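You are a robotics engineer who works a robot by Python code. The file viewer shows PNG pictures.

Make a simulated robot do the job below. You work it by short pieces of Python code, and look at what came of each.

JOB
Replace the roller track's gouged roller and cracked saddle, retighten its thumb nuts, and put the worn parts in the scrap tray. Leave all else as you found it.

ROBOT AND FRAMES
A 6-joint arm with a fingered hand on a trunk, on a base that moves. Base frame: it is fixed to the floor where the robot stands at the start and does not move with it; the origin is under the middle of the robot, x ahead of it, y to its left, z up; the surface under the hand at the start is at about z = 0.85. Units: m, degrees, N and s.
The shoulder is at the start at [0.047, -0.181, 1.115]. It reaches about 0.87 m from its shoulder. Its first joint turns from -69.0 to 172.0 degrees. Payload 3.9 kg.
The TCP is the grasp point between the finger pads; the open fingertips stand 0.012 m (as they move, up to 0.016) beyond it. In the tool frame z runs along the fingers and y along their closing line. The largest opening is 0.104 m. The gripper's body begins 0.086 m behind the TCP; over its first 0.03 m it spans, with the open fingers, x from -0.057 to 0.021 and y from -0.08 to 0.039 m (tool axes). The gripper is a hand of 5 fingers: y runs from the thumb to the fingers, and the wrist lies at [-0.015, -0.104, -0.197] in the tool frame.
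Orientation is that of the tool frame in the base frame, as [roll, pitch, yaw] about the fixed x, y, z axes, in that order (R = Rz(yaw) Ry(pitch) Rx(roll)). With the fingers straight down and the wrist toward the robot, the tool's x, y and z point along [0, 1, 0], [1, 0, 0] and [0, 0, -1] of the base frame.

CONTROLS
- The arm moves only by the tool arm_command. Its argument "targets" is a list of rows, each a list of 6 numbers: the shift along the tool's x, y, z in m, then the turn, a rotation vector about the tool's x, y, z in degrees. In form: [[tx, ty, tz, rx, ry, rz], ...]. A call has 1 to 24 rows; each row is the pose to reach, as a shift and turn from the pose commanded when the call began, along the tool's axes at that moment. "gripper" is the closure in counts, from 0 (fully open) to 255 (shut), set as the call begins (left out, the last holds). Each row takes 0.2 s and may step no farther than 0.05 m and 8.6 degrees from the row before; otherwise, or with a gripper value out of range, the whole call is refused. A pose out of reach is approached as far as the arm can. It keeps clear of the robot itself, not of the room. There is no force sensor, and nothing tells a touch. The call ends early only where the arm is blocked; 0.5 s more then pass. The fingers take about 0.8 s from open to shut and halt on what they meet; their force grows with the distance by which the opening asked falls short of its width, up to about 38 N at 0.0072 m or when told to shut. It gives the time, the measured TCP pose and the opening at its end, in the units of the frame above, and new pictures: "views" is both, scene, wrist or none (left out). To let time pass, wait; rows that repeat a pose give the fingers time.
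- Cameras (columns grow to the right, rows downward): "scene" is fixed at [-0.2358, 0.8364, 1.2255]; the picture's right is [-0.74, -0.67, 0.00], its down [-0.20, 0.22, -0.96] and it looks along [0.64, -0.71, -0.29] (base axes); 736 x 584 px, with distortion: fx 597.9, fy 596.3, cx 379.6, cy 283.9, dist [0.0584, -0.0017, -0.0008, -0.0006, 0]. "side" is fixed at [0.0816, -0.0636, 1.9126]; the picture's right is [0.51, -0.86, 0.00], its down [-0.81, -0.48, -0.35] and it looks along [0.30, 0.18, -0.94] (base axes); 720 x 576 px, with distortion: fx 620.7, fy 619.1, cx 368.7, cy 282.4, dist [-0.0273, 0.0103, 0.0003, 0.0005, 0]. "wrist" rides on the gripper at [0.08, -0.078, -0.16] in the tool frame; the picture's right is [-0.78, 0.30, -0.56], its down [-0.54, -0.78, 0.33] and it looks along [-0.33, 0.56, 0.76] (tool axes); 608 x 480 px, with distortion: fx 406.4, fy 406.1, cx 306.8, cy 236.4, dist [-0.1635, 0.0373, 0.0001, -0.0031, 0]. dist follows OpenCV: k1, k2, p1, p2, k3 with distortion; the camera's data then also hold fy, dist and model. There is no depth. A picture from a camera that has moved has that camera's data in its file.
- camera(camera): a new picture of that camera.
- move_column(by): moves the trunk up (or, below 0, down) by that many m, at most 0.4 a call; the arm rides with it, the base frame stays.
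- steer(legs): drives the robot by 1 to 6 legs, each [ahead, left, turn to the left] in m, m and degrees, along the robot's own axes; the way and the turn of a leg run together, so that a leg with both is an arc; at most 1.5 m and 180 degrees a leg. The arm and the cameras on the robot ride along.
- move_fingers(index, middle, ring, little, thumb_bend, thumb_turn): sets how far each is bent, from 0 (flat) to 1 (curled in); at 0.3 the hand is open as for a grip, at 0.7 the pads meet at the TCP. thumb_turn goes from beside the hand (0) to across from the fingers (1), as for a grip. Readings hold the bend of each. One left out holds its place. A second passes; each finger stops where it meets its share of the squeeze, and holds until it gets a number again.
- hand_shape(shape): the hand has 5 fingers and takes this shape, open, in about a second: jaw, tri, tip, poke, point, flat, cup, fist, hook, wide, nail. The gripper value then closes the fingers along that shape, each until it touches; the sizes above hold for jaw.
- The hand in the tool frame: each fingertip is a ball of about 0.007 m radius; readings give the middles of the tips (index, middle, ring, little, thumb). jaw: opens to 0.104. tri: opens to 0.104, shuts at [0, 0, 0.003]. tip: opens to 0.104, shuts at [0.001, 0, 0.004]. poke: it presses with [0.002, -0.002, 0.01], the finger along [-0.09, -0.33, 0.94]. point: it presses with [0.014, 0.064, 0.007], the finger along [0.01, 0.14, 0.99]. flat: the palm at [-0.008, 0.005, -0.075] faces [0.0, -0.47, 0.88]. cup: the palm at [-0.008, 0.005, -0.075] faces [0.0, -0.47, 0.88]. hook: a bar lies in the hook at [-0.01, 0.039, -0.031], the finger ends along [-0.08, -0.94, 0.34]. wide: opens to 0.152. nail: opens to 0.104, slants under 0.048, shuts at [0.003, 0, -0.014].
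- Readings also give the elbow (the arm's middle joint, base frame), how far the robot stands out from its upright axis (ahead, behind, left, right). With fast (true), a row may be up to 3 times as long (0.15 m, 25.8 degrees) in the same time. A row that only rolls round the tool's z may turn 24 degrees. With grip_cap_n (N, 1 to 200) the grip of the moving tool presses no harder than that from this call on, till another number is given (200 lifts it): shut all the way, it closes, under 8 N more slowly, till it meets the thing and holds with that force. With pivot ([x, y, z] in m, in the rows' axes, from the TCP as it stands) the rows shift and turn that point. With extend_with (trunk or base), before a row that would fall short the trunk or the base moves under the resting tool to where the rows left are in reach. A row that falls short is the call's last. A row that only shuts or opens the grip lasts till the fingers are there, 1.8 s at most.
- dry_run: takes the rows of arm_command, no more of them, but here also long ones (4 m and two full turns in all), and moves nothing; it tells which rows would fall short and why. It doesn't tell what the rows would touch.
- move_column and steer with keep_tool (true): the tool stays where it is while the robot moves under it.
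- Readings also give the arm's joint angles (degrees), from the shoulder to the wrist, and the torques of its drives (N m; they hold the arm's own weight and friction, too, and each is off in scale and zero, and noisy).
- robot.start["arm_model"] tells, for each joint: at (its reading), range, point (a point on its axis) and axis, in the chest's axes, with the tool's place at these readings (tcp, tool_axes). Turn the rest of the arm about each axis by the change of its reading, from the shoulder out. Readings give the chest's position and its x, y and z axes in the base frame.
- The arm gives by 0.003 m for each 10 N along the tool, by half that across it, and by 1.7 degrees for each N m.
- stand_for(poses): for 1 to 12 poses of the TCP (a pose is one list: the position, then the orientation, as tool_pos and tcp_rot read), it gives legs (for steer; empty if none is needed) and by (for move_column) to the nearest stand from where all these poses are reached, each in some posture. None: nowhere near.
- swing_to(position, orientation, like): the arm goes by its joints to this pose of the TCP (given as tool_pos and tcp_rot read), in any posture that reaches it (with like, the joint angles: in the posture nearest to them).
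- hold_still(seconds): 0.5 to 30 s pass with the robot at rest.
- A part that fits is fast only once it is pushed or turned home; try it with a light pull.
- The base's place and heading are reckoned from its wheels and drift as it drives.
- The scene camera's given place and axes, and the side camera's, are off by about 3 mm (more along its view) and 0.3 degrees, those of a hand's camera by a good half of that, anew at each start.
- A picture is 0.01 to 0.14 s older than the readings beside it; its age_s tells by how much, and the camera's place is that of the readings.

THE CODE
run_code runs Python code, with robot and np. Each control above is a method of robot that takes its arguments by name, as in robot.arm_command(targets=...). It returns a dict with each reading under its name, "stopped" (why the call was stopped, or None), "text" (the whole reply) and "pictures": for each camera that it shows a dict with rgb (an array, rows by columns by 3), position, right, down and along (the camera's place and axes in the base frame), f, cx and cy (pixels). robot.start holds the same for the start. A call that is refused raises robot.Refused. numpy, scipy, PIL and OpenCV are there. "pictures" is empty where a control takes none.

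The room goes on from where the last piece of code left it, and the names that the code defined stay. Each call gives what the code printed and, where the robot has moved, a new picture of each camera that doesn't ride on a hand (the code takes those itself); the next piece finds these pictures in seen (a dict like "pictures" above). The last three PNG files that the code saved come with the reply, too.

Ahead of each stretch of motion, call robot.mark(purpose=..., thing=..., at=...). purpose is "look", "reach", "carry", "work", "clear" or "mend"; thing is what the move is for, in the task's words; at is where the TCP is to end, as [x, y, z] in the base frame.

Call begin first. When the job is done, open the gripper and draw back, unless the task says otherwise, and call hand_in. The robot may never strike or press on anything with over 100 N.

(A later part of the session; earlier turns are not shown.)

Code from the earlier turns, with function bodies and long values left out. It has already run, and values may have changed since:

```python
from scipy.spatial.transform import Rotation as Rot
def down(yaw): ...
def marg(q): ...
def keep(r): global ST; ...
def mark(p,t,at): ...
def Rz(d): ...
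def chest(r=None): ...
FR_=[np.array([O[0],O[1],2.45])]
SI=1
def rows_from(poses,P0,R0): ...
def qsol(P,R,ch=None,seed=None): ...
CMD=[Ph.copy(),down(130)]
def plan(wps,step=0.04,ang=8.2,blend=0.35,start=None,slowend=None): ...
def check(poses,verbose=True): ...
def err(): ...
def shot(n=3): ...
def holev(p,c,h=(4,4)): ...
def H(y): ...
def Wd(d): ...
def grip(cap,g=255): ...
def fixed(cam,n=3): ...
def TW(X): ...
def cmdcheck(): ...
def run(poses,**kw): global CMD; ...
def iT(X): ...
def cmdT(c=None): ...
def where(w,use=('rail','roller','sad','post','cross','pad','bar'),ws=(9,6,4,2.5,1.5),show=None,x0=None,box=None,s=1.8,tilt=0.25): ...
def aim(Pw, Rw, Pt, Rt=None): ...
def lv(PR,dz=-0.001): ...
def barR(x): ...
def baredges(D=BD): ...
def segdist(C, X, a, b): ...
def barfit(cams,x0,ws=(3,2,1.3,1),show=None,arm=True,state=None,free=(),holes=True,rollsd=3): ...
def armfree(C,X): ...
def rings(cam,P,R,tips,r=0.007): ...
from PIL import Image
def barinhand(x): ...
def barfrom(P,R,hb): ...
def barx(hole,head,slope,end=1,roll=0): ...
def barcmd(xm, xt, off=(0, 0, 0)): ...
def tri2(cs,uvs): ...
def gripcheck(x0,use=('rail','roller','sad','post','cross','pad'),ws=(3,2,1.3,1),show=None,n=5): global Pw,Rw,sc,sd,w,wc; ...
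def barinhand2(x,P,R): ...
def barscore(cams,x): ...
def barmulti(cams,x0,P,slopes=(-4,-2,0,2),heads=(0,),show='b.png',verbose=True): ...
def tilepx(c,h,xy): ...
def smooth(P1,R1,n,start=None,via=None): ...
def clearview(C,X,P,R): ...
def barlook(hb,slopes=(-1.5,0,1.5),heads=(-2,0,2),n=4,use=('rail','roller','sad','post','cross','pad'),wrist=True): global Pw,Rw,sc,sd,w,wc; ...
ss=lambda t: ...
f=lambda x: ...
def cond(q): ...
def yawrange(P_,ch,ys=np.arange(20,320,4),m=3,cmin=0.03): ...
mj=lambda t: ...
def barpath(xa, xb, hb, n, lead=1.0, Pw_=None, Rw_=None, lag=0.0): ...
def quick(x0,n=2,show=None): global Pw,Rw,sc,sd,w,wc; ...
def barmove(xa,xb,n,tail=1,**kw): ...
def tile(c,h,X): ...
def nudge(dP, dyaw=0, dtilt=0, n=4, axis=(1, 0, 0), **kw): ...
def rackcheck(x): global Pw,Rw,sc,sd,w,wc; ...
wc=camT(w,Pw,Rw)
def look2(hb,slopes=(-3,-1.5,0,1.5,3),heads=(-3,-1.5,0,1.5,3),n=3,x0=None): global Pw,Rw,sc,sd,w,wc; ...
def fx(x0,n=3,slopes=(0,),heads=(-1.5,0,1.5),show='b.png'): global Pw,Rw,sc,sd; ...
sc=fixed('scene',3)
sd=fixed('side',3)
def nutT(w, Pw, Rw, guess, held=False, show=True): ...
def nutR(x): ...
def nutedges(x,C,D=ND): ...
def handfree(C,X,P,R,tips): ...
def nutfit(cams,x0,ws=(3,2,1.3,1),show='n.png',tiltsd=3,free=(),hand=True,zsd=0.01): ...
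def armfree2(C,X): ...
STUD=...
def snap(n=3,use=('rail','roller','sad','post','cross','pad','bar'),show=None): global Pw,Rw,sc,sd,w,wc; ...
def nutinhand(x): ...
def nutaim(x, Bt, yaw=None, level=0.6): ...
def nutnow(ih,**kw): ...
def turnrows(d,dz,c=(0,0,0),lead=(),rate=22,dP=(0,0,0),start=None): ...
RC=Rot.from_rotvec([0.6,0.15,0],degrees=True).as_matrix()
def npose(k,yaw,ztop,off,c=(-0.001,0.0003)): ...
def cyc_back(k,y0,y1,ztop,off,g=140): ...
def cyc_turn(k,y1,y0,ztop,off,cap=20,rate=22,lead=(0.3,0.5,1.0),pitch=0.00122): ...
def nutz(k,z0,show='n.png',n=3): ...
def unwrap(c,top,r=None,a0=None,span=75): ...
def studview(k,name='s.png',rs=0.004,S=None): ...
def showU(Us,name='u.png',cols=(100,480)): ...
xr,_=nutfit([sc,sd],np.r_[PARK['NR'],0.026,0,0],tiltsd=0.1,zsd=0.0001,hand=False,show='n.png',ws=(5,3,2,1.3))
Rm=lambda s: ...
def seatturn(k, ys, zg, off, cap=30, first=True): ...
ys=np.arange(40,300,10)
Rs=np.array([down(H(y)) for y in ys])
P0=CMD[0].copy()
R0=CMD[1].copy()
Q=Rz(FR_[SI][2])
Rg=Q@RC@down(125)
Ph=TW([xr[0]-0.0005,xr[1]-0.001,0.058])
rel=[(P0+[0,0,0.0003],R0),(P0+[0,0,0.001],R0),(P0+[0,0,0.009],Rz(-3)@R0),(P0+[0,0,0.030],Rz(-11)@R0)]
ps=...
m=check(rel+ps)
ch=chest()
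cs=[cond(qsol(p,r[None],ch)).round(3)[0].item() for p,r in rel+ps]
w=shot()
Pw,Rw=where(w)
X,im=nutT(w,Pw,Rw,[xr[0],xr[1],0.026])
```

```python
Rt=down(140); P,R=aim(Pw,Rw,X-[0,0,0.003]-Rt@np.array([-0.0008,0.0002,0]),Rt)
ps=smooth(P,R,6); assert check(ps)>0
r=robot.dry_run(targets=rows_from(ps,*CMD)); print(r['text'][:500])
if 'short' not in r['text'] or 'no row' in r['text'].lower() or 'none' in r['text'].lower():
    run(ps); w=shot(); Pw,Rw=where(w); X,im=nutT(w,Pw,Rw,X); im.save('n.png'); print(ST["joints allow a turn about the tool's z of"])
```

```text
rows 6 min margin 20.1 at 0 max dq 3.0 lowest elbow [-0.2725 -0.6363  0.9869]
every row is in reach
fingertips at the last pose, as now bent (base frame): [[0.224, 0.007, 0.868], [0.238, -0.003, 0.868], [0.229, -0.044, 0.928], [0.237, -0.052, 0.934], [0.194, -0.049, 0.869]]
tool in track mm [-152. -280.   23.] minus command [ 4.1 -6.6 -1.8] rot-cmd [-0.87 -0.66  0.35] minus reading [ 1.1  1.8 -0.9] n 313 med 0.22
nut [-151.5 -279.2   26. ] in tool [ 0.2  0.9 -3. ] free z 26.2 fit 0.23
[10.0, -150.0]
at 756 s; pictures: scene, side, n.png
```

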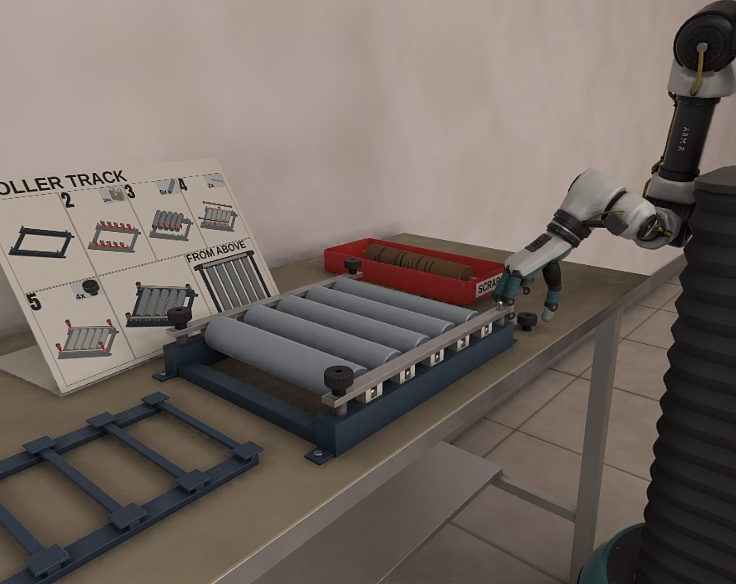

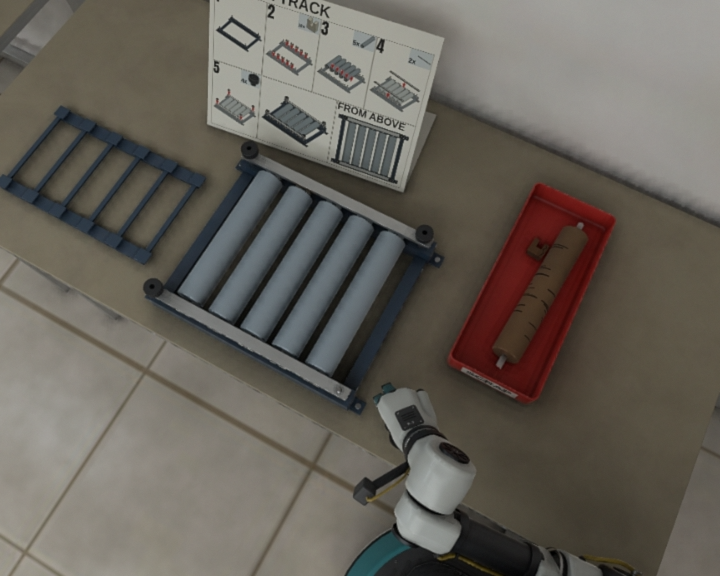

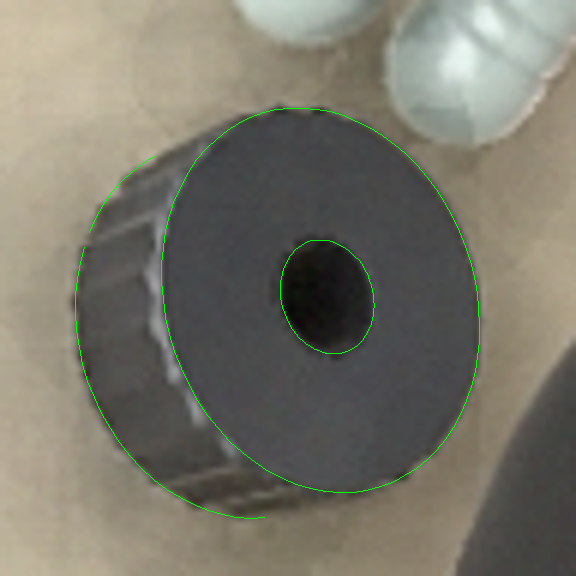

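```python
grip(20); snap(); xn,B=nutfit([sc,sd,wc],np.r_[X,0,0]); ih=nutinhand(xn); print(ih[0]*1e3,ih[1],ST['grip_width'])
P,R=nutaim(xn,STUD['NR']+[0,0,0.0065],yaw=262,level=0.3)
R0=CMD[1]; P0=CMD[0].copy(); Rm=lambda s:R0@Rot.from_rotvec(Rot.from_matrix(R0.T@R).as_rotvec()*s).as_matrix()
wps=[(P0+[0,0,0.012],R0,0.012),(np.r_[(P0+0.1*(P-P0))[:2],P0[2]+0.05],Rm(0.05)),(np.r_[(P0+0.45*(P-P0))[:2],P[2]+0.006],Rm(0.25)),(np.r_[(P0+0.85*(P-P0))[:2],P[2]+0.007],Rm(0.55)),(P+[0,0,0.005],Rm(0.92)),(P,R,0.008)]
ps=plan(wps); m=check(ps); print(np.array([iT(p) for p,_ in ps]).round(3).tolist()); ch=chest(); print([cond(qsol(p,r[None],ch)).round(3)[0].item() for p,r in ps])
print(robot.dry_run(targets=rows_from(ps,*CMD))['text'][:300])
```

```text
tool in track mm [-152.3 -279.3   22.8] minus command [ 3.7 -5.9 -1.9] rot-cmd [-0.84 -0.57  0.87] minus reading [ 1.3  1.3 -0.7] n 309 med 0.22
nut top [-150.29 -280.4    26.4 ] bottom [-151.39 -280.08    0.42] tilt [0.7 2.4] n [80, 0, 64] med 0.23 {}
[-2.2701  0.4672 -3.5816] [-0.0406  0.0112 -0.9991] 0.0235
rows 18 min margin 12.0 at 17 max dq 10.0 lowest elbow [-0.2474 -0.6598  0.9928]
[[-0.156, -0.273, 0.029], [-0.156, -0.27, 0.048], [-0.156, -0.261, 0.075], [-0.156, -0.249, 0.091], [-0.156, -0.238, 0.103], [-0.156, -0.227, 0.113], [-0.156, -0.218, 0.114], [-0.156, -0.209, 0.114], [-0.156, -0.201, 0.115], [-0.156, -0.192, 0.115], [-0.156, -0.187, 0.115], [-0.156, -0.184, 0.114], [-0.156, -0.182, 0.114], [-0.156, -0.179, 0.114], [-0.156, -0.176, 0.113], [-0.156, -0.174, 0.112], [-0.156, -0.174, 0.109], [-0.156, -0.174, 0.108]]
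[0.097, 0.089, 0.076, 0.067, 0.06, 0.055, 0.055, 0.056, 0.059, 0.063, 0.067, 0.071, 0.076, 0.082, 0.087, 0.091, 0.094, 0.095]
every row is in reach
fingertips at the last pose, as now bent (base frame): [[0.187, 0.069, 0.95], [0.188, 0.088, 0.95], [0.212, 0.103, 1.019], [0.215, 0.115, 1.024], [0.226, 0.076, 0.951]]
at 759 s; pictures: scene, side, n.png
```

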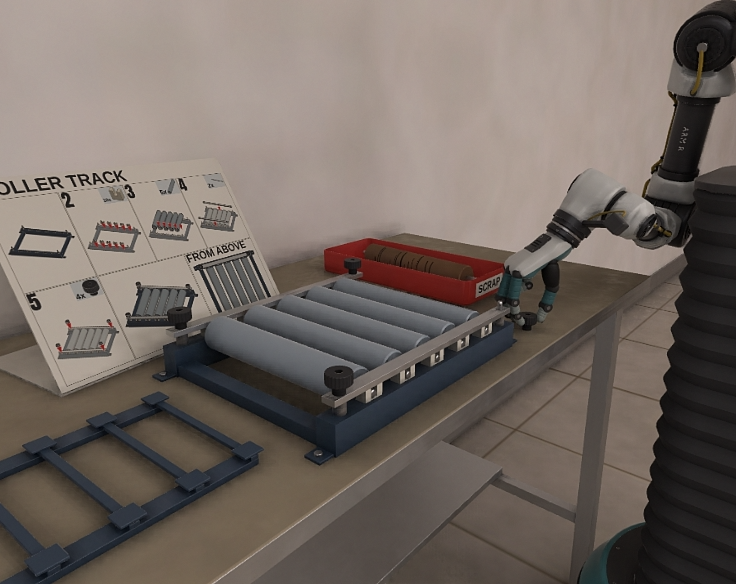

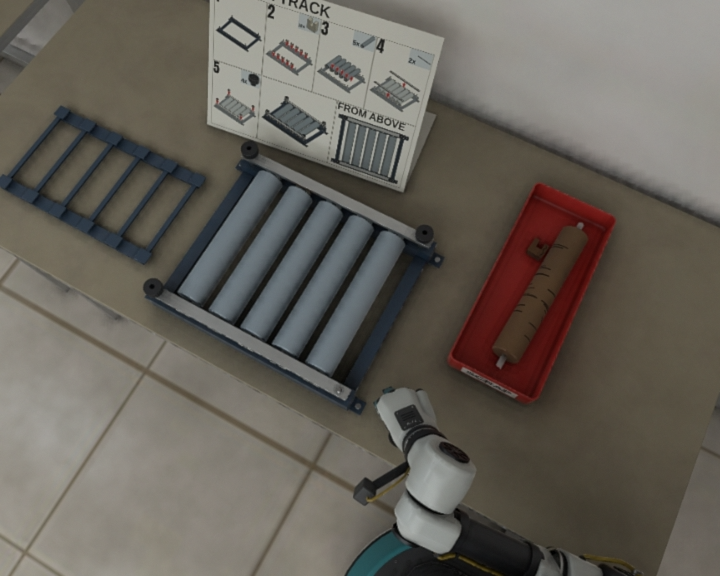

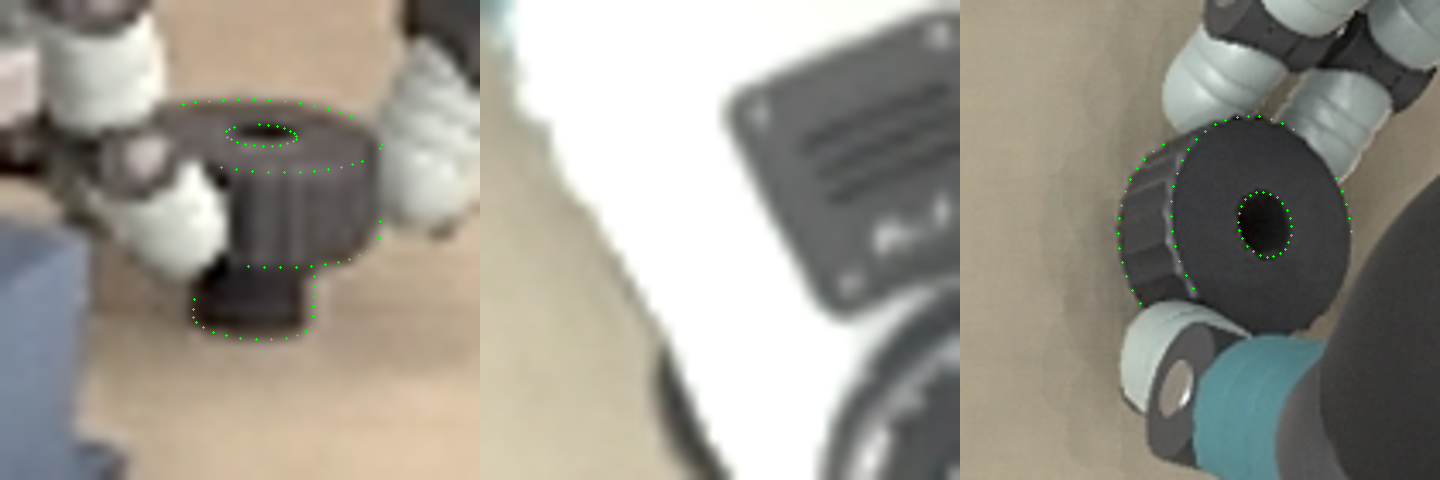

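```python
mark('carry','near right thumb nut',P-[0,0,0.015]); run(ps); snap(); xn,B=nutnow(ih); ih=nutinhand(xn); print('off stud',((B-STUD['NR'])*1e3).round(1),ih[0]*1e3,ih[1]); studview('NR')
```

```text
tool in track mm [-155.  -178.   102.8] minus command [ 0.6 -4.3 -5. ] rot-cmd [-0.47 -0.38  0.96] minus reading [-0.2 -0.5 -0.1] n 94 med 0.21
nut top [-154.82 -174.86  106.02] bottom [-153.99 -175.25   80.03] tilt [-0.9 -1.8] n [82, 0, 62] med 0.18 {}
off stud [-2.1  2.8  3. ] [-3.0625  0.2089 -3.2852] [ 0.0014  0.0301 -0.9995]
at 763 s; pictures: scene, side, n.png, s.png
```

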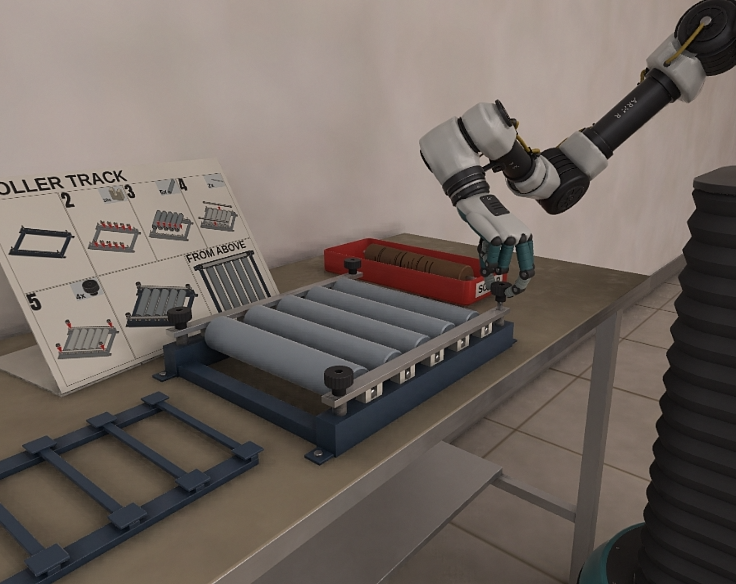

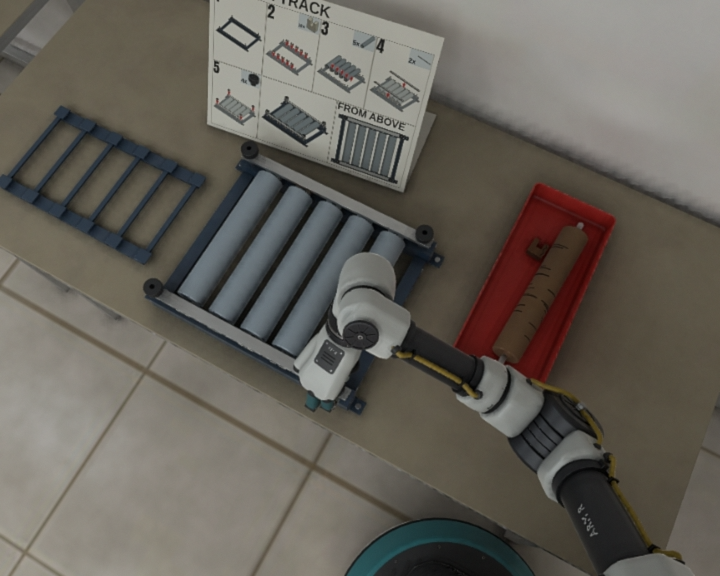

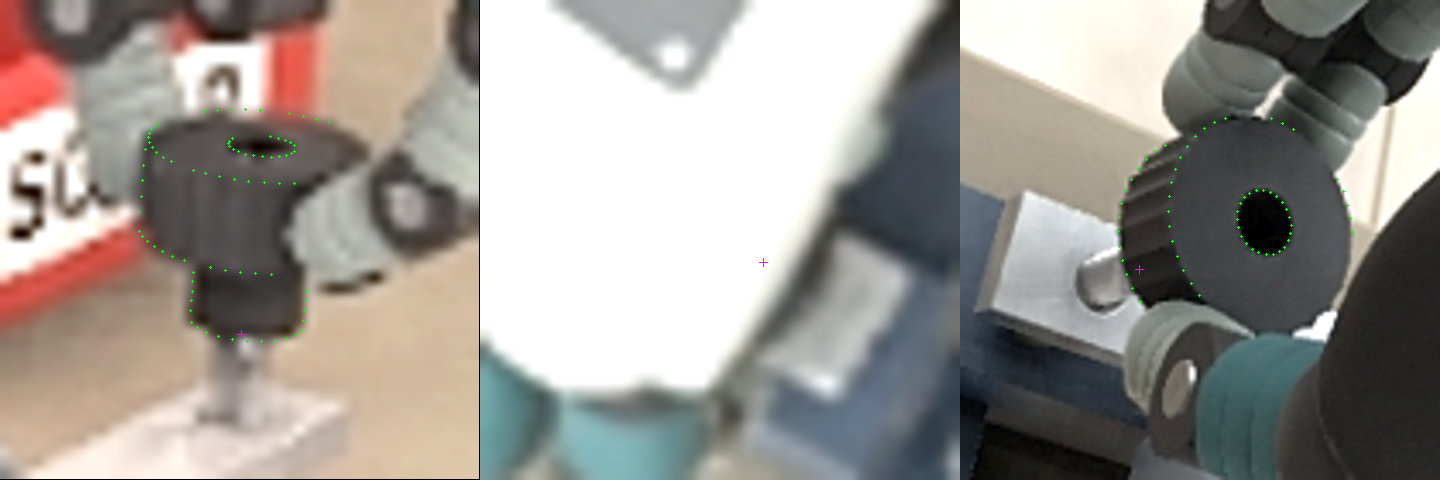

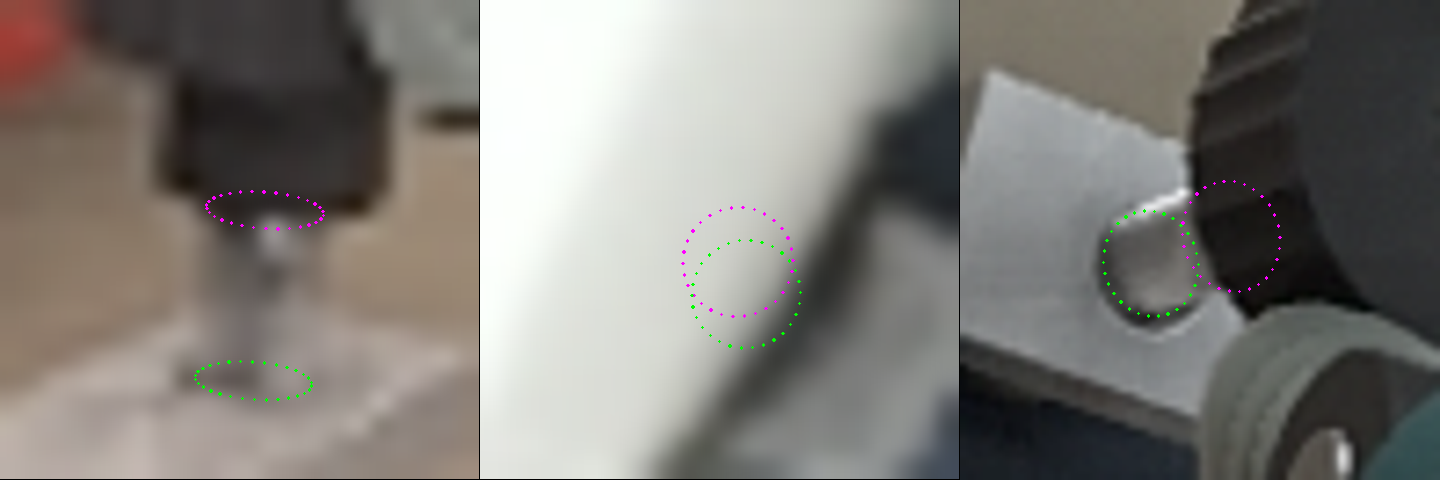

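```python
d=np.array([0.0023*0.75,-0.0029*0.75,-0.0012])
run(smooth(CMD[0]+Wd(d),CMD[1],2)); snap(); xn,B=nutnow(ih,tiltsd=1.5); ih=nutinhand(xn); print('off stud',((B-STUD['NR'])*1e3).round(1),ih[0]*1e3,ih[1])
```

```text
tool in track mm [-152.3 -180.4  102.8] minus command [ 1.6 -4.5 -3.9] rot-cmd [-0.63 -0.35  1.  ] minus reading [-0.1  0.1 -0.2] n 82 med 0.18
nut top [-152.03 -177.56  105.96] bottom [-151.32 -177.8    79.97] tilt [-0.5 -1.6] n [84, 0, 61] med 0.18 {}
off stud [0.6 0.3 3. ] [-2.7649  0.1244 -3.2444] [ 0.0096  0.0248 -0.9996]
at 764 s; pictures: scene, side, n.png
```

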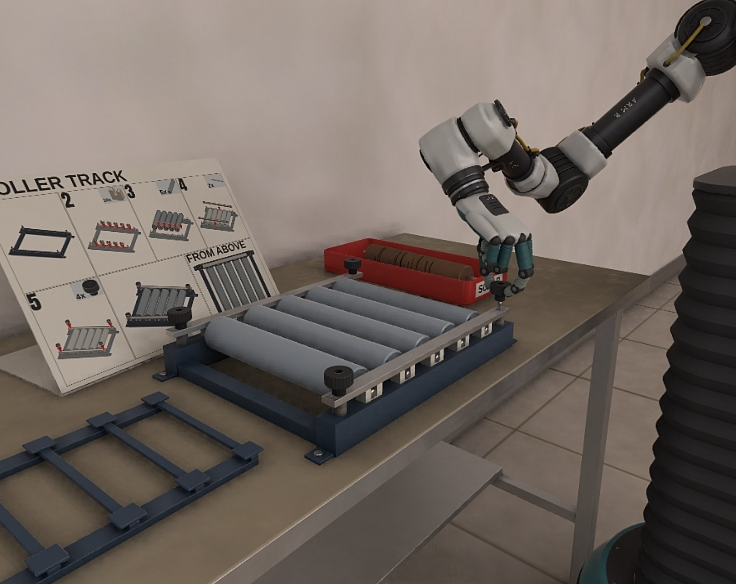

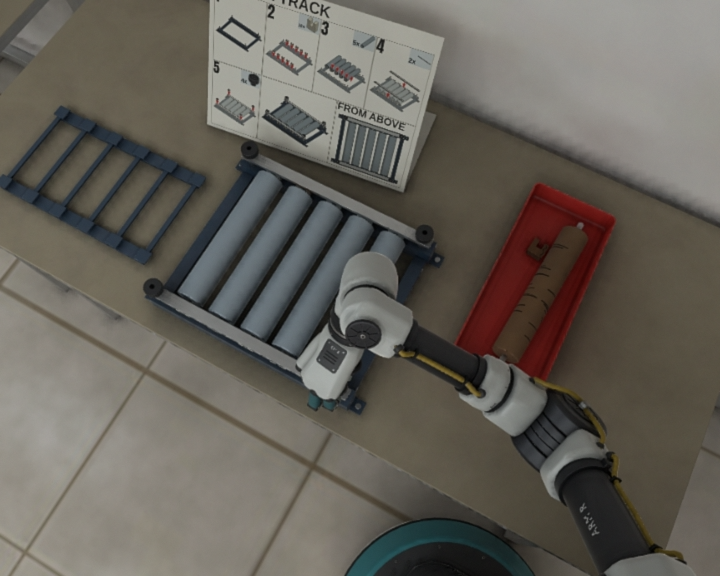

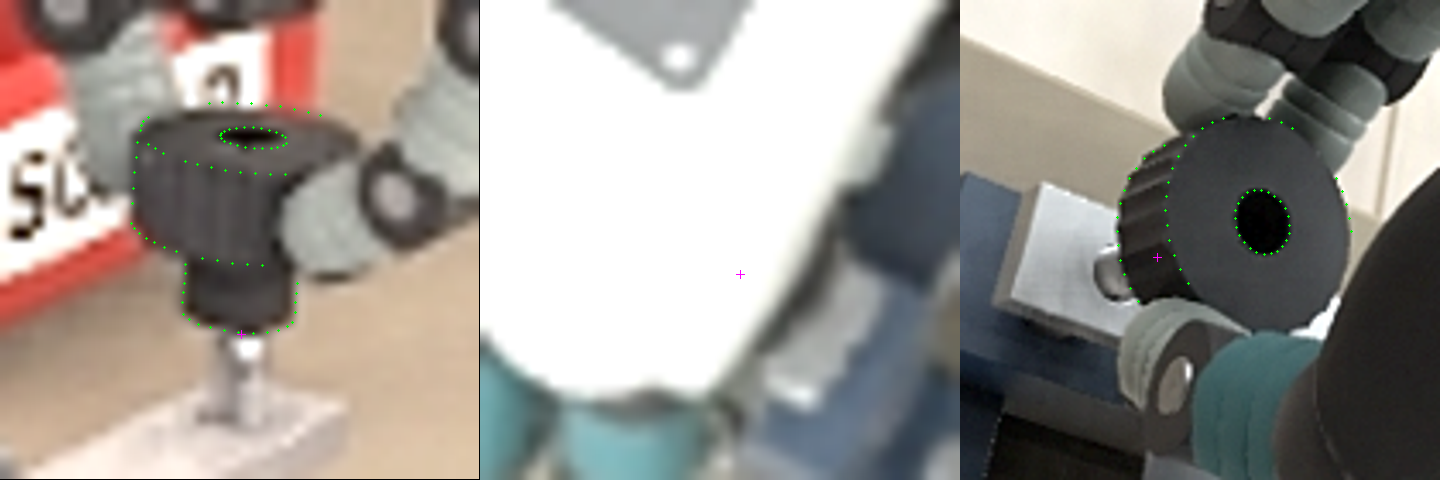

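```python
P0=CMD[0].copy(); d=Wd(np.array([-0.0004,-0.0002,0]))
ps=[(P0+d*s+[0,0,-z*1e-3],CMD[1]) for s,z in ((1,1.0),(1,3),(1,5.8),(1,9),(1,11.5),(1,12.8))]
run(ps); snap(); xn,B=nutnow(ih,tiltsd=1.5); print('off stud',((B-STUD['NR'])*1e3).round(1),nutinhand(xn)[0]*1e3,ST['joint torques'],ST["joints allow a turn about the tool's z of"])
yaw_now=np.degrees(np.arctan2(cmdT()[1][1,0],cmdT()[1][0,0]))%360; print(yaw_now)
for d_ in (160,168,174):
    print(d_,robot.dry_run(targets=rows_from(turnrows(-d_,0.0005,nutinhand(xn)[0]*0.8),*CMD))['text'].split('\n')[0][:250])
```

```text
tool in track mm [-153.  -180.7   90.3] minus command [ 1.3 -4.6 -3.5] rot-cmd [-0.65 -0.34  1.02] minus reading [ 0.4  0.4 -0.5] n 73 med 0.28
nut top [-152.31 -178.37   94.17] bottom [-151.54 -178.29   68.18] tilt [ 0.2 -1.7] n [81, 3, 63] med 0.18 {}
off stud [ 0.4 -0.2 -8.8] [-2.3348 -0.3552 -3.8847] [8.6, 5.78, -0.73, 6.02, -0.01, 0.36, 0.18] [180.0, -10.0]
261.13132888623545
160 every row is in reach
168 every row is in reach
174 every row is in reach
at 766 s; pictures: scene, side, n.png
```

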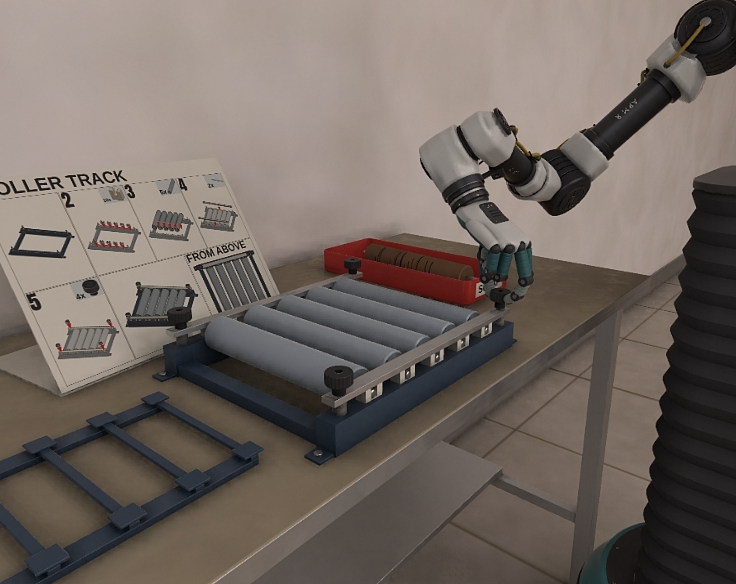

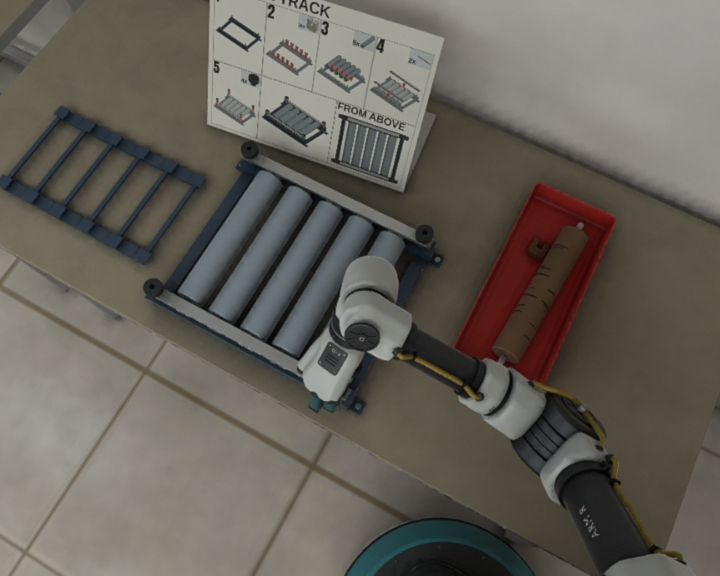

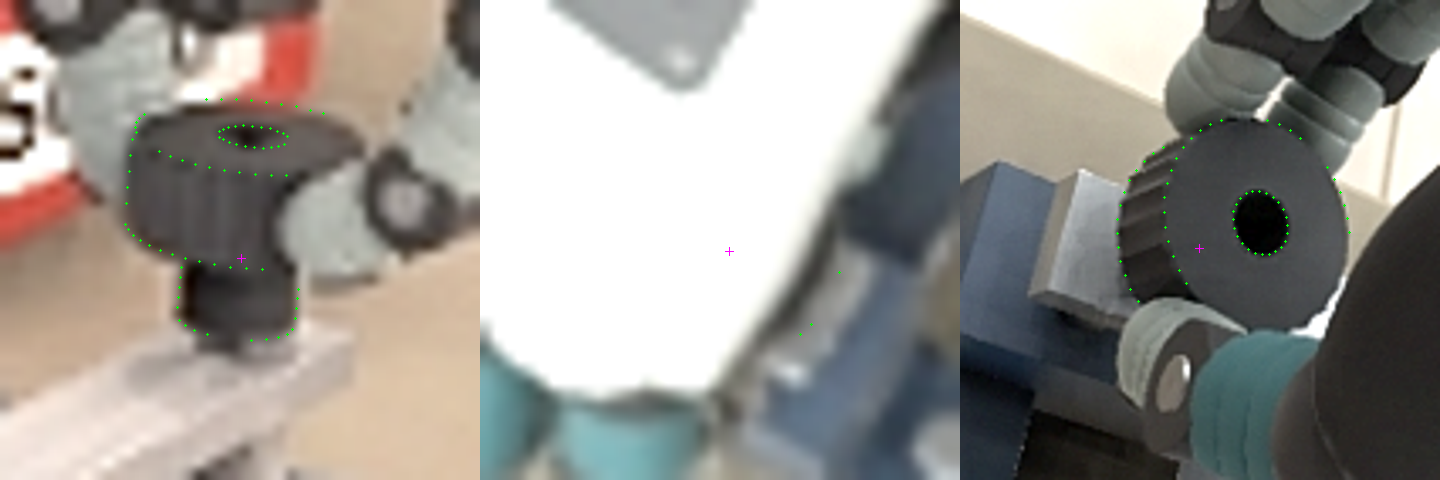

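```python
ih=nutinhand(xn); mark('work','near right thumb nut',CMD[0])
ps=turnrows(-174,-0.0016,ih[0]*0.8,dP=Wd(np.array([-0.0007,0.0003,0]))); print(len(ps),check(ps)); run(ps)
zt=nutz('NR',0.0936); tot=174
```

```text
rows 10 min margin 5.8 at 9 max dq 22.0 lowest elbow [-0.269  -0.5243  0.9922]
10 5.844235565336604
t 768.4 nut top [-152.35 -177.96   93.56] in tool [-3.1  0.2 -4.5] tool-cmd [ 1.7 -2.7 -3.1] yaw lag 0.77 tq [-0.83, -0.81, 0.05] w 0.022 tips x [ 8.9 -9.8  0.3]
at 768 s; pictures: scene, side, n.png
```

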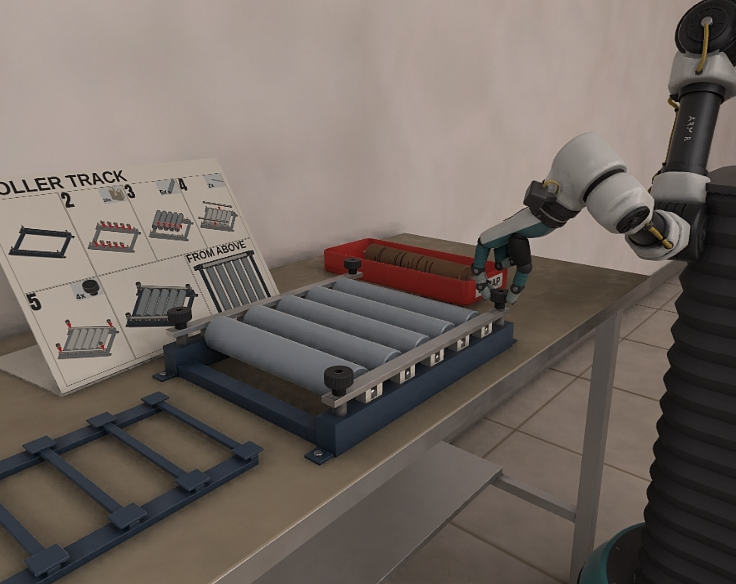

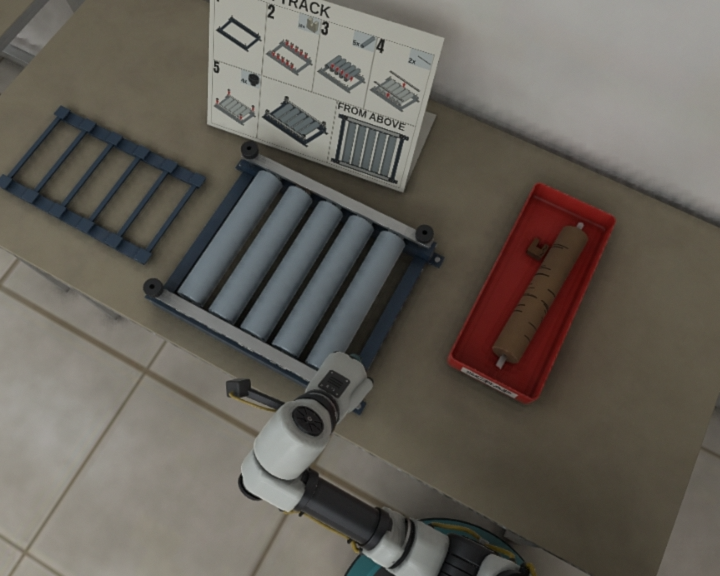

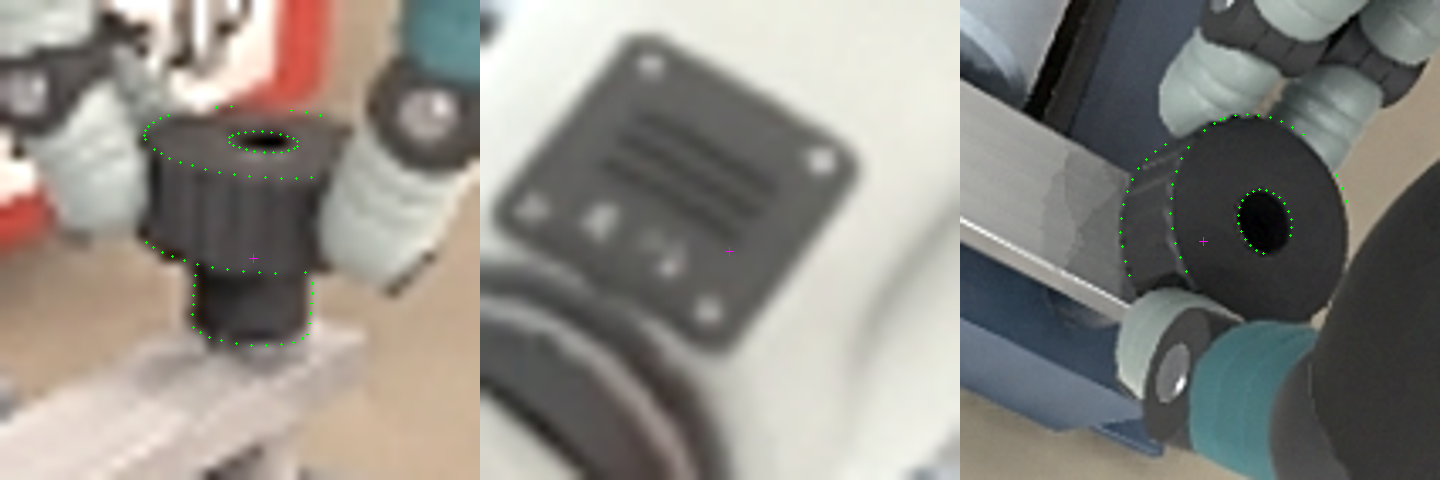

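```python
off=np.array([-0.0013,0.004])
for i in range(2):
    ze=0.0943-0.00122*tot/360
    cyc_back('NR',87,267,ze+0.0028,off); cyc_turn('NR',267,87,ze+0.0028,off,cap=20); tot+=180; zt=nutz('NR',ze-0.0006); print(tot,'expected',94.3-1.22*tot/360)
    if zt>ze+0.0005 or ST['fingertips'][4][0]<-0.006: break
```

```text
t 774.2 nut top [-152.6  -177.75   93.11] in tool [-1.1 -0.3 -4.8] tool-cmd [ 1.2 -3.6 -4.6] yaw lag 0.7 tq [-0.92, -0.66, 0.08] w 0.0212 tips x [ 9.  -9.4  0.2]
354 expected 93.10033333333332
t 780.2 nut top [-152.38 -177.96   92.43] in tool [-0.8 -0.7 -5.2] tool-cmd [ 1.8 -4.1 -5. ] yaw lag 0.4 tq [-0.9, -0.34, 0.07] w 0.0225 tips x [ 7.5 -8.8 -0.2]
534 expected 92.49033333333333
at 780 s; pictures: scene, side, n.png
```

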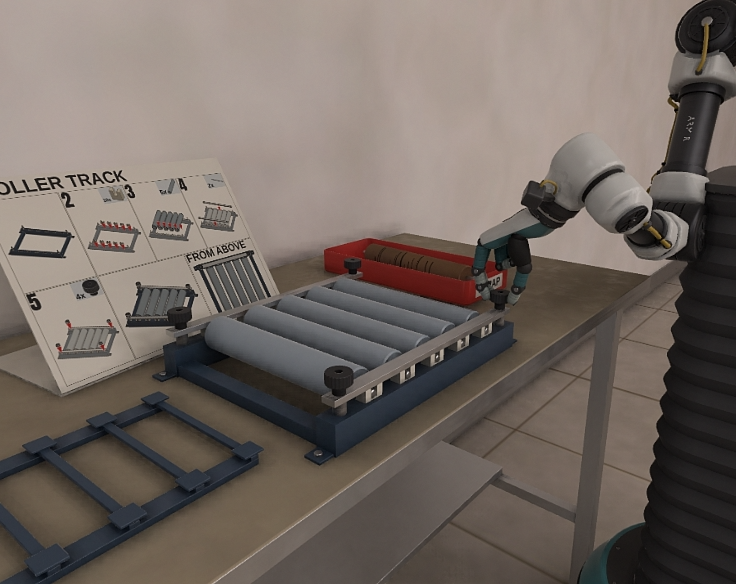

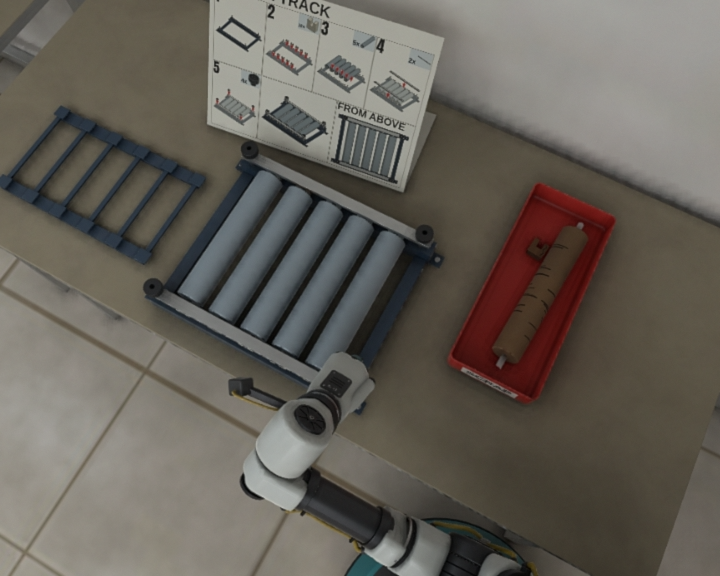

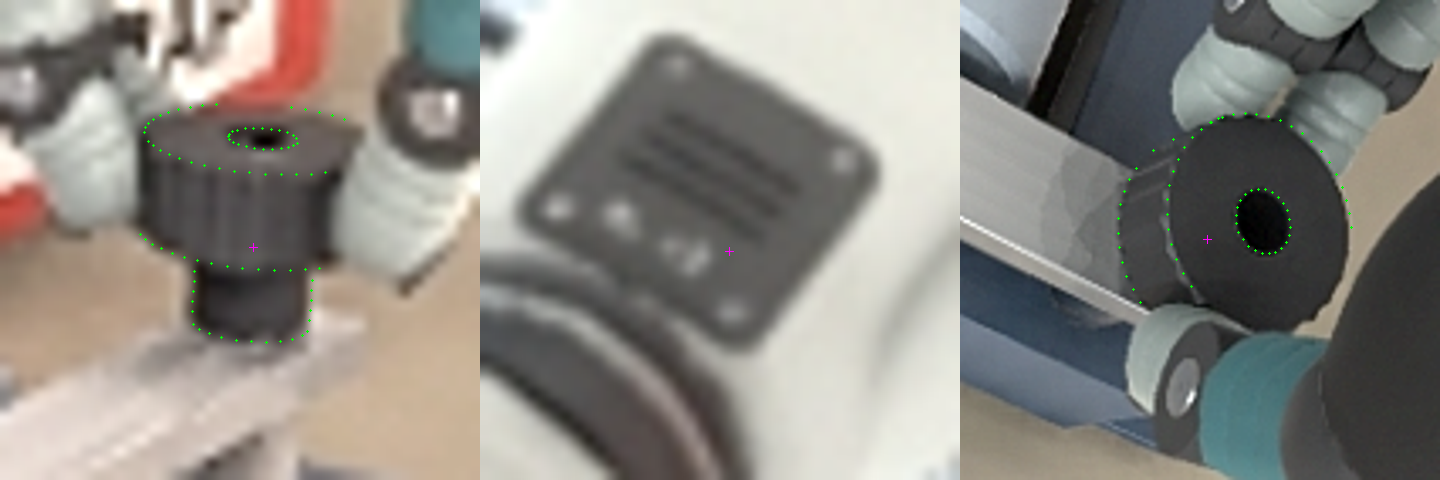

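```python
off=np.array([-0.0016,0.004])
for i in range(3):
    ze=0.0943-0.00122*tot/360
    cyc_back('NR',87,267,ze+0.0033,off); cyc_turn('NR',267,87,ze+0.0033,off,cap=20); tot+=180; zt=nutz('NR',ze-0.0006); print(tot,'expected',94.3-1.22*tot/360)
    if zt>ze+0.0005 or ST['fingertips'][4][0]<-0.006: break
```

```text
t 786.0 nut top [-152.44 -177.74   91.98] in tool [-0.9 -0.9 -5.3] tool-cmd [ 2.3 -3.8 -5.5] yaw lag 0.3 tq [-1.06, 0.21, 0.22] w 0.0223 tips x [ 9.5 -9.1  0.2]
714 expected 91.88033333333333
t 791.7 nut top [-152.4  -178.15   91.05] in tool [-0.1 -0.5 -5. ] tool-cmd [ 1.9 -4.9 -5.5] yaw lag 0.6 tq [-0.94, 0.5, 0.24] w 0.0218 tips x [ 8.8 -9.1  0.2]
894 expected 91.27033333333333
t 797.6 nut top [-152.49 -177.83   90.68] in tool [-2.3  0.  -5.2] tool-cmd [ 1.4 -2.5 -5.5] yaw lag 0.5 tq [-1.22, -1.23, 0.04] w 0.0219 tips x [ 9.3 -8.3 -0.5]
1074 expected 90.66033333333333
at 798 s; pictures: scene, side, n.png
```

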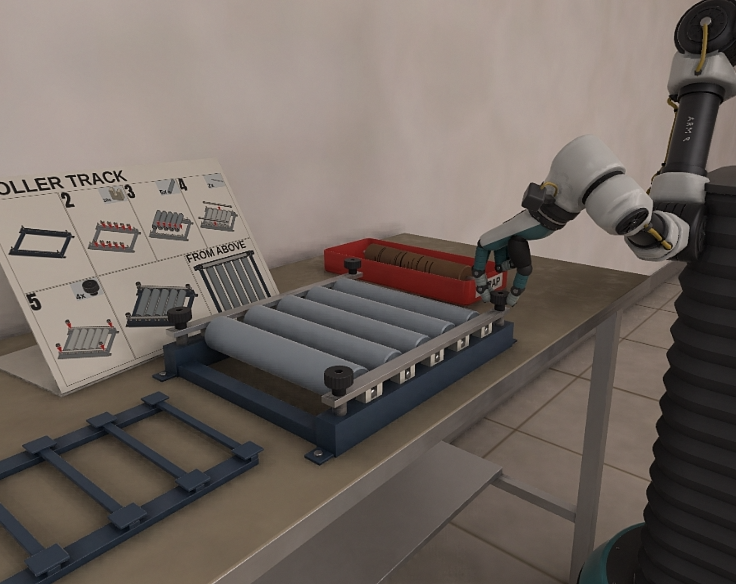

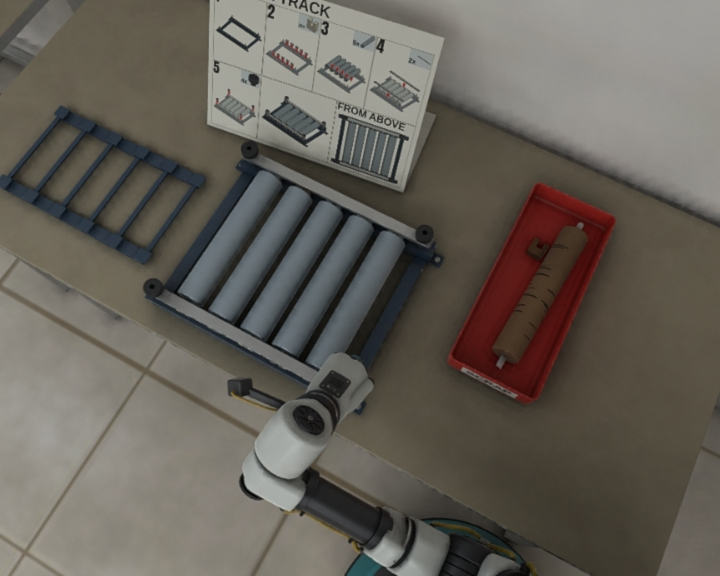

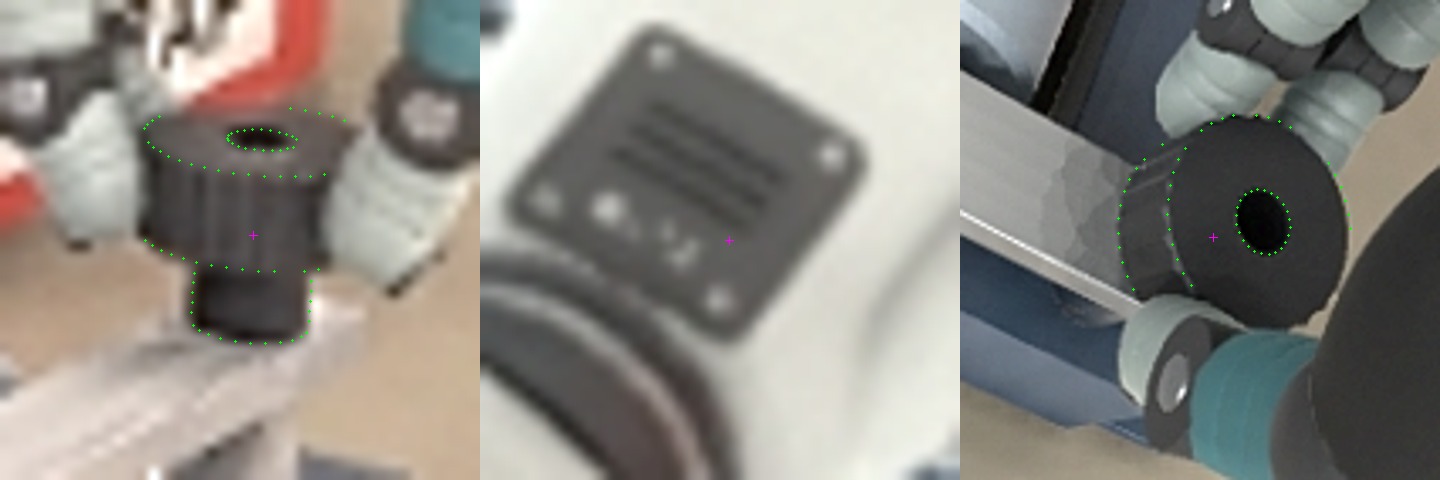

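```python
ze=0.0902; zg=ze+0.0035; topNR=np.array([-0.1524,-0.1779,0.0901])
cyc_back('NR',87,267,zg,off); y=seatturn('NR',[267,87],zg,off); tot+=267-y; zt=nutz('NR',ze,n=6)
Ua=[unwrap(sc,topNR),unwrap(wc,topNR)]; showU(Ua,cols=(200,400))
```

```text
yaw 87 tips [  9.2 -16.   -3.7] lag 1.0 [-1.63, -2.1, 0.08]
t 803.6 nut top [-152.42 -177.83   90.19] in tool [-4.4  0.7 -4.2] tool-cmd [ 0.9 -0.3 -4.7] yaw lag 1.0 tq [-1.63, -2.1, 0.08] w 0.0192 tips x [  9.2 -16.   -3.7]
at 804 s; pictures: scene, side, n.png, u.png
```

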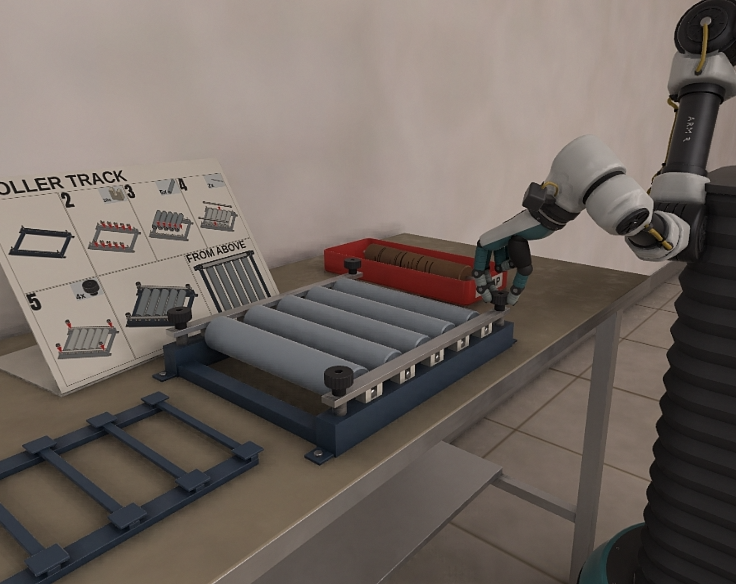

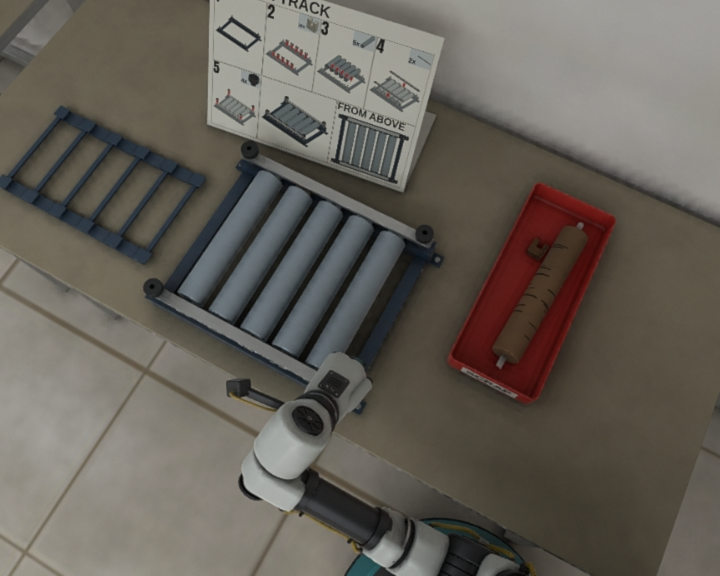

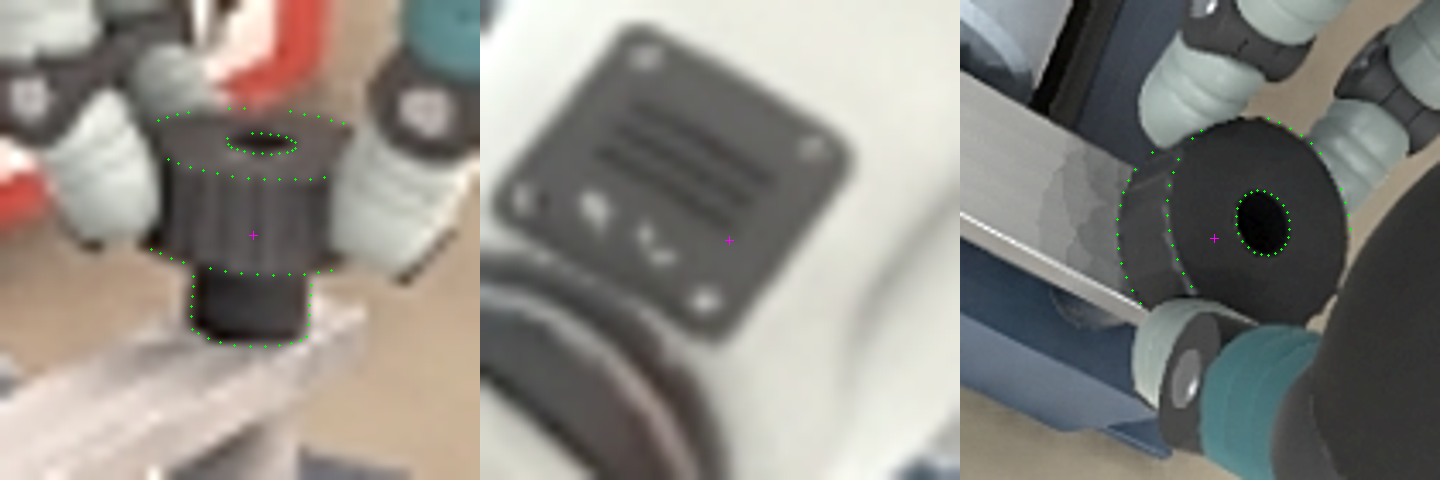

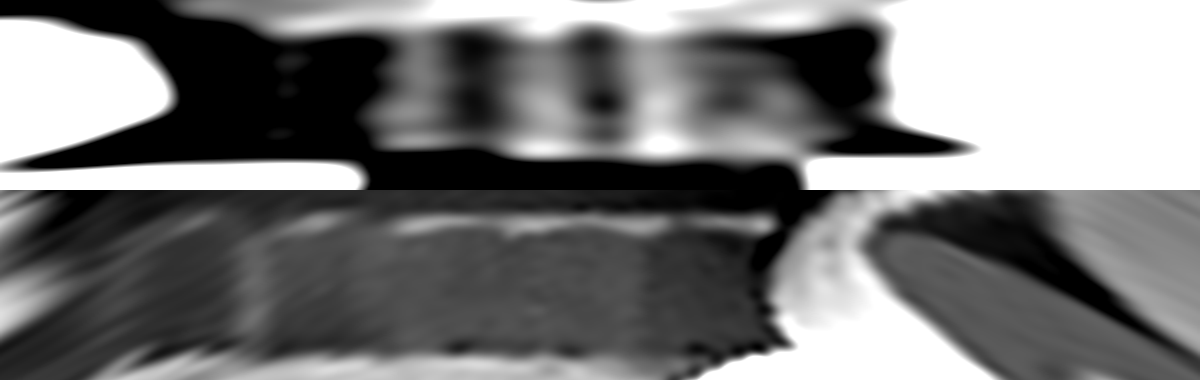

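```python
zg=ze+0.0025
cyc_back('NR',87,150,zg,off)
ps=[npose('NR',y,zg,off) for y in (149.8,149.5,149.1,148.5,142,132,122,113,107)]
run(ps,gripper=255,grip_cap_n=30); z_=nutz('NR',ze,n=6); Ub=[unwrap(sc,topNR),unwrap(wc,topNR)]; showU([Ua[0]]+Ub,cols=(280,400))
```

```text
t 807.7 nut top [-152.19 -178.09   90.14] in tool [-4.5  0.7 -4.5] tool-cmd [-0.2 -0.8 -4. ] yaw lag 1.2 tq [-1.88, -0.99, 0.17] w 0.0195 tips x [ 9.8 -6.5 -5.6]
at 808 s; pictures: scene, side, n.png, u.png
```

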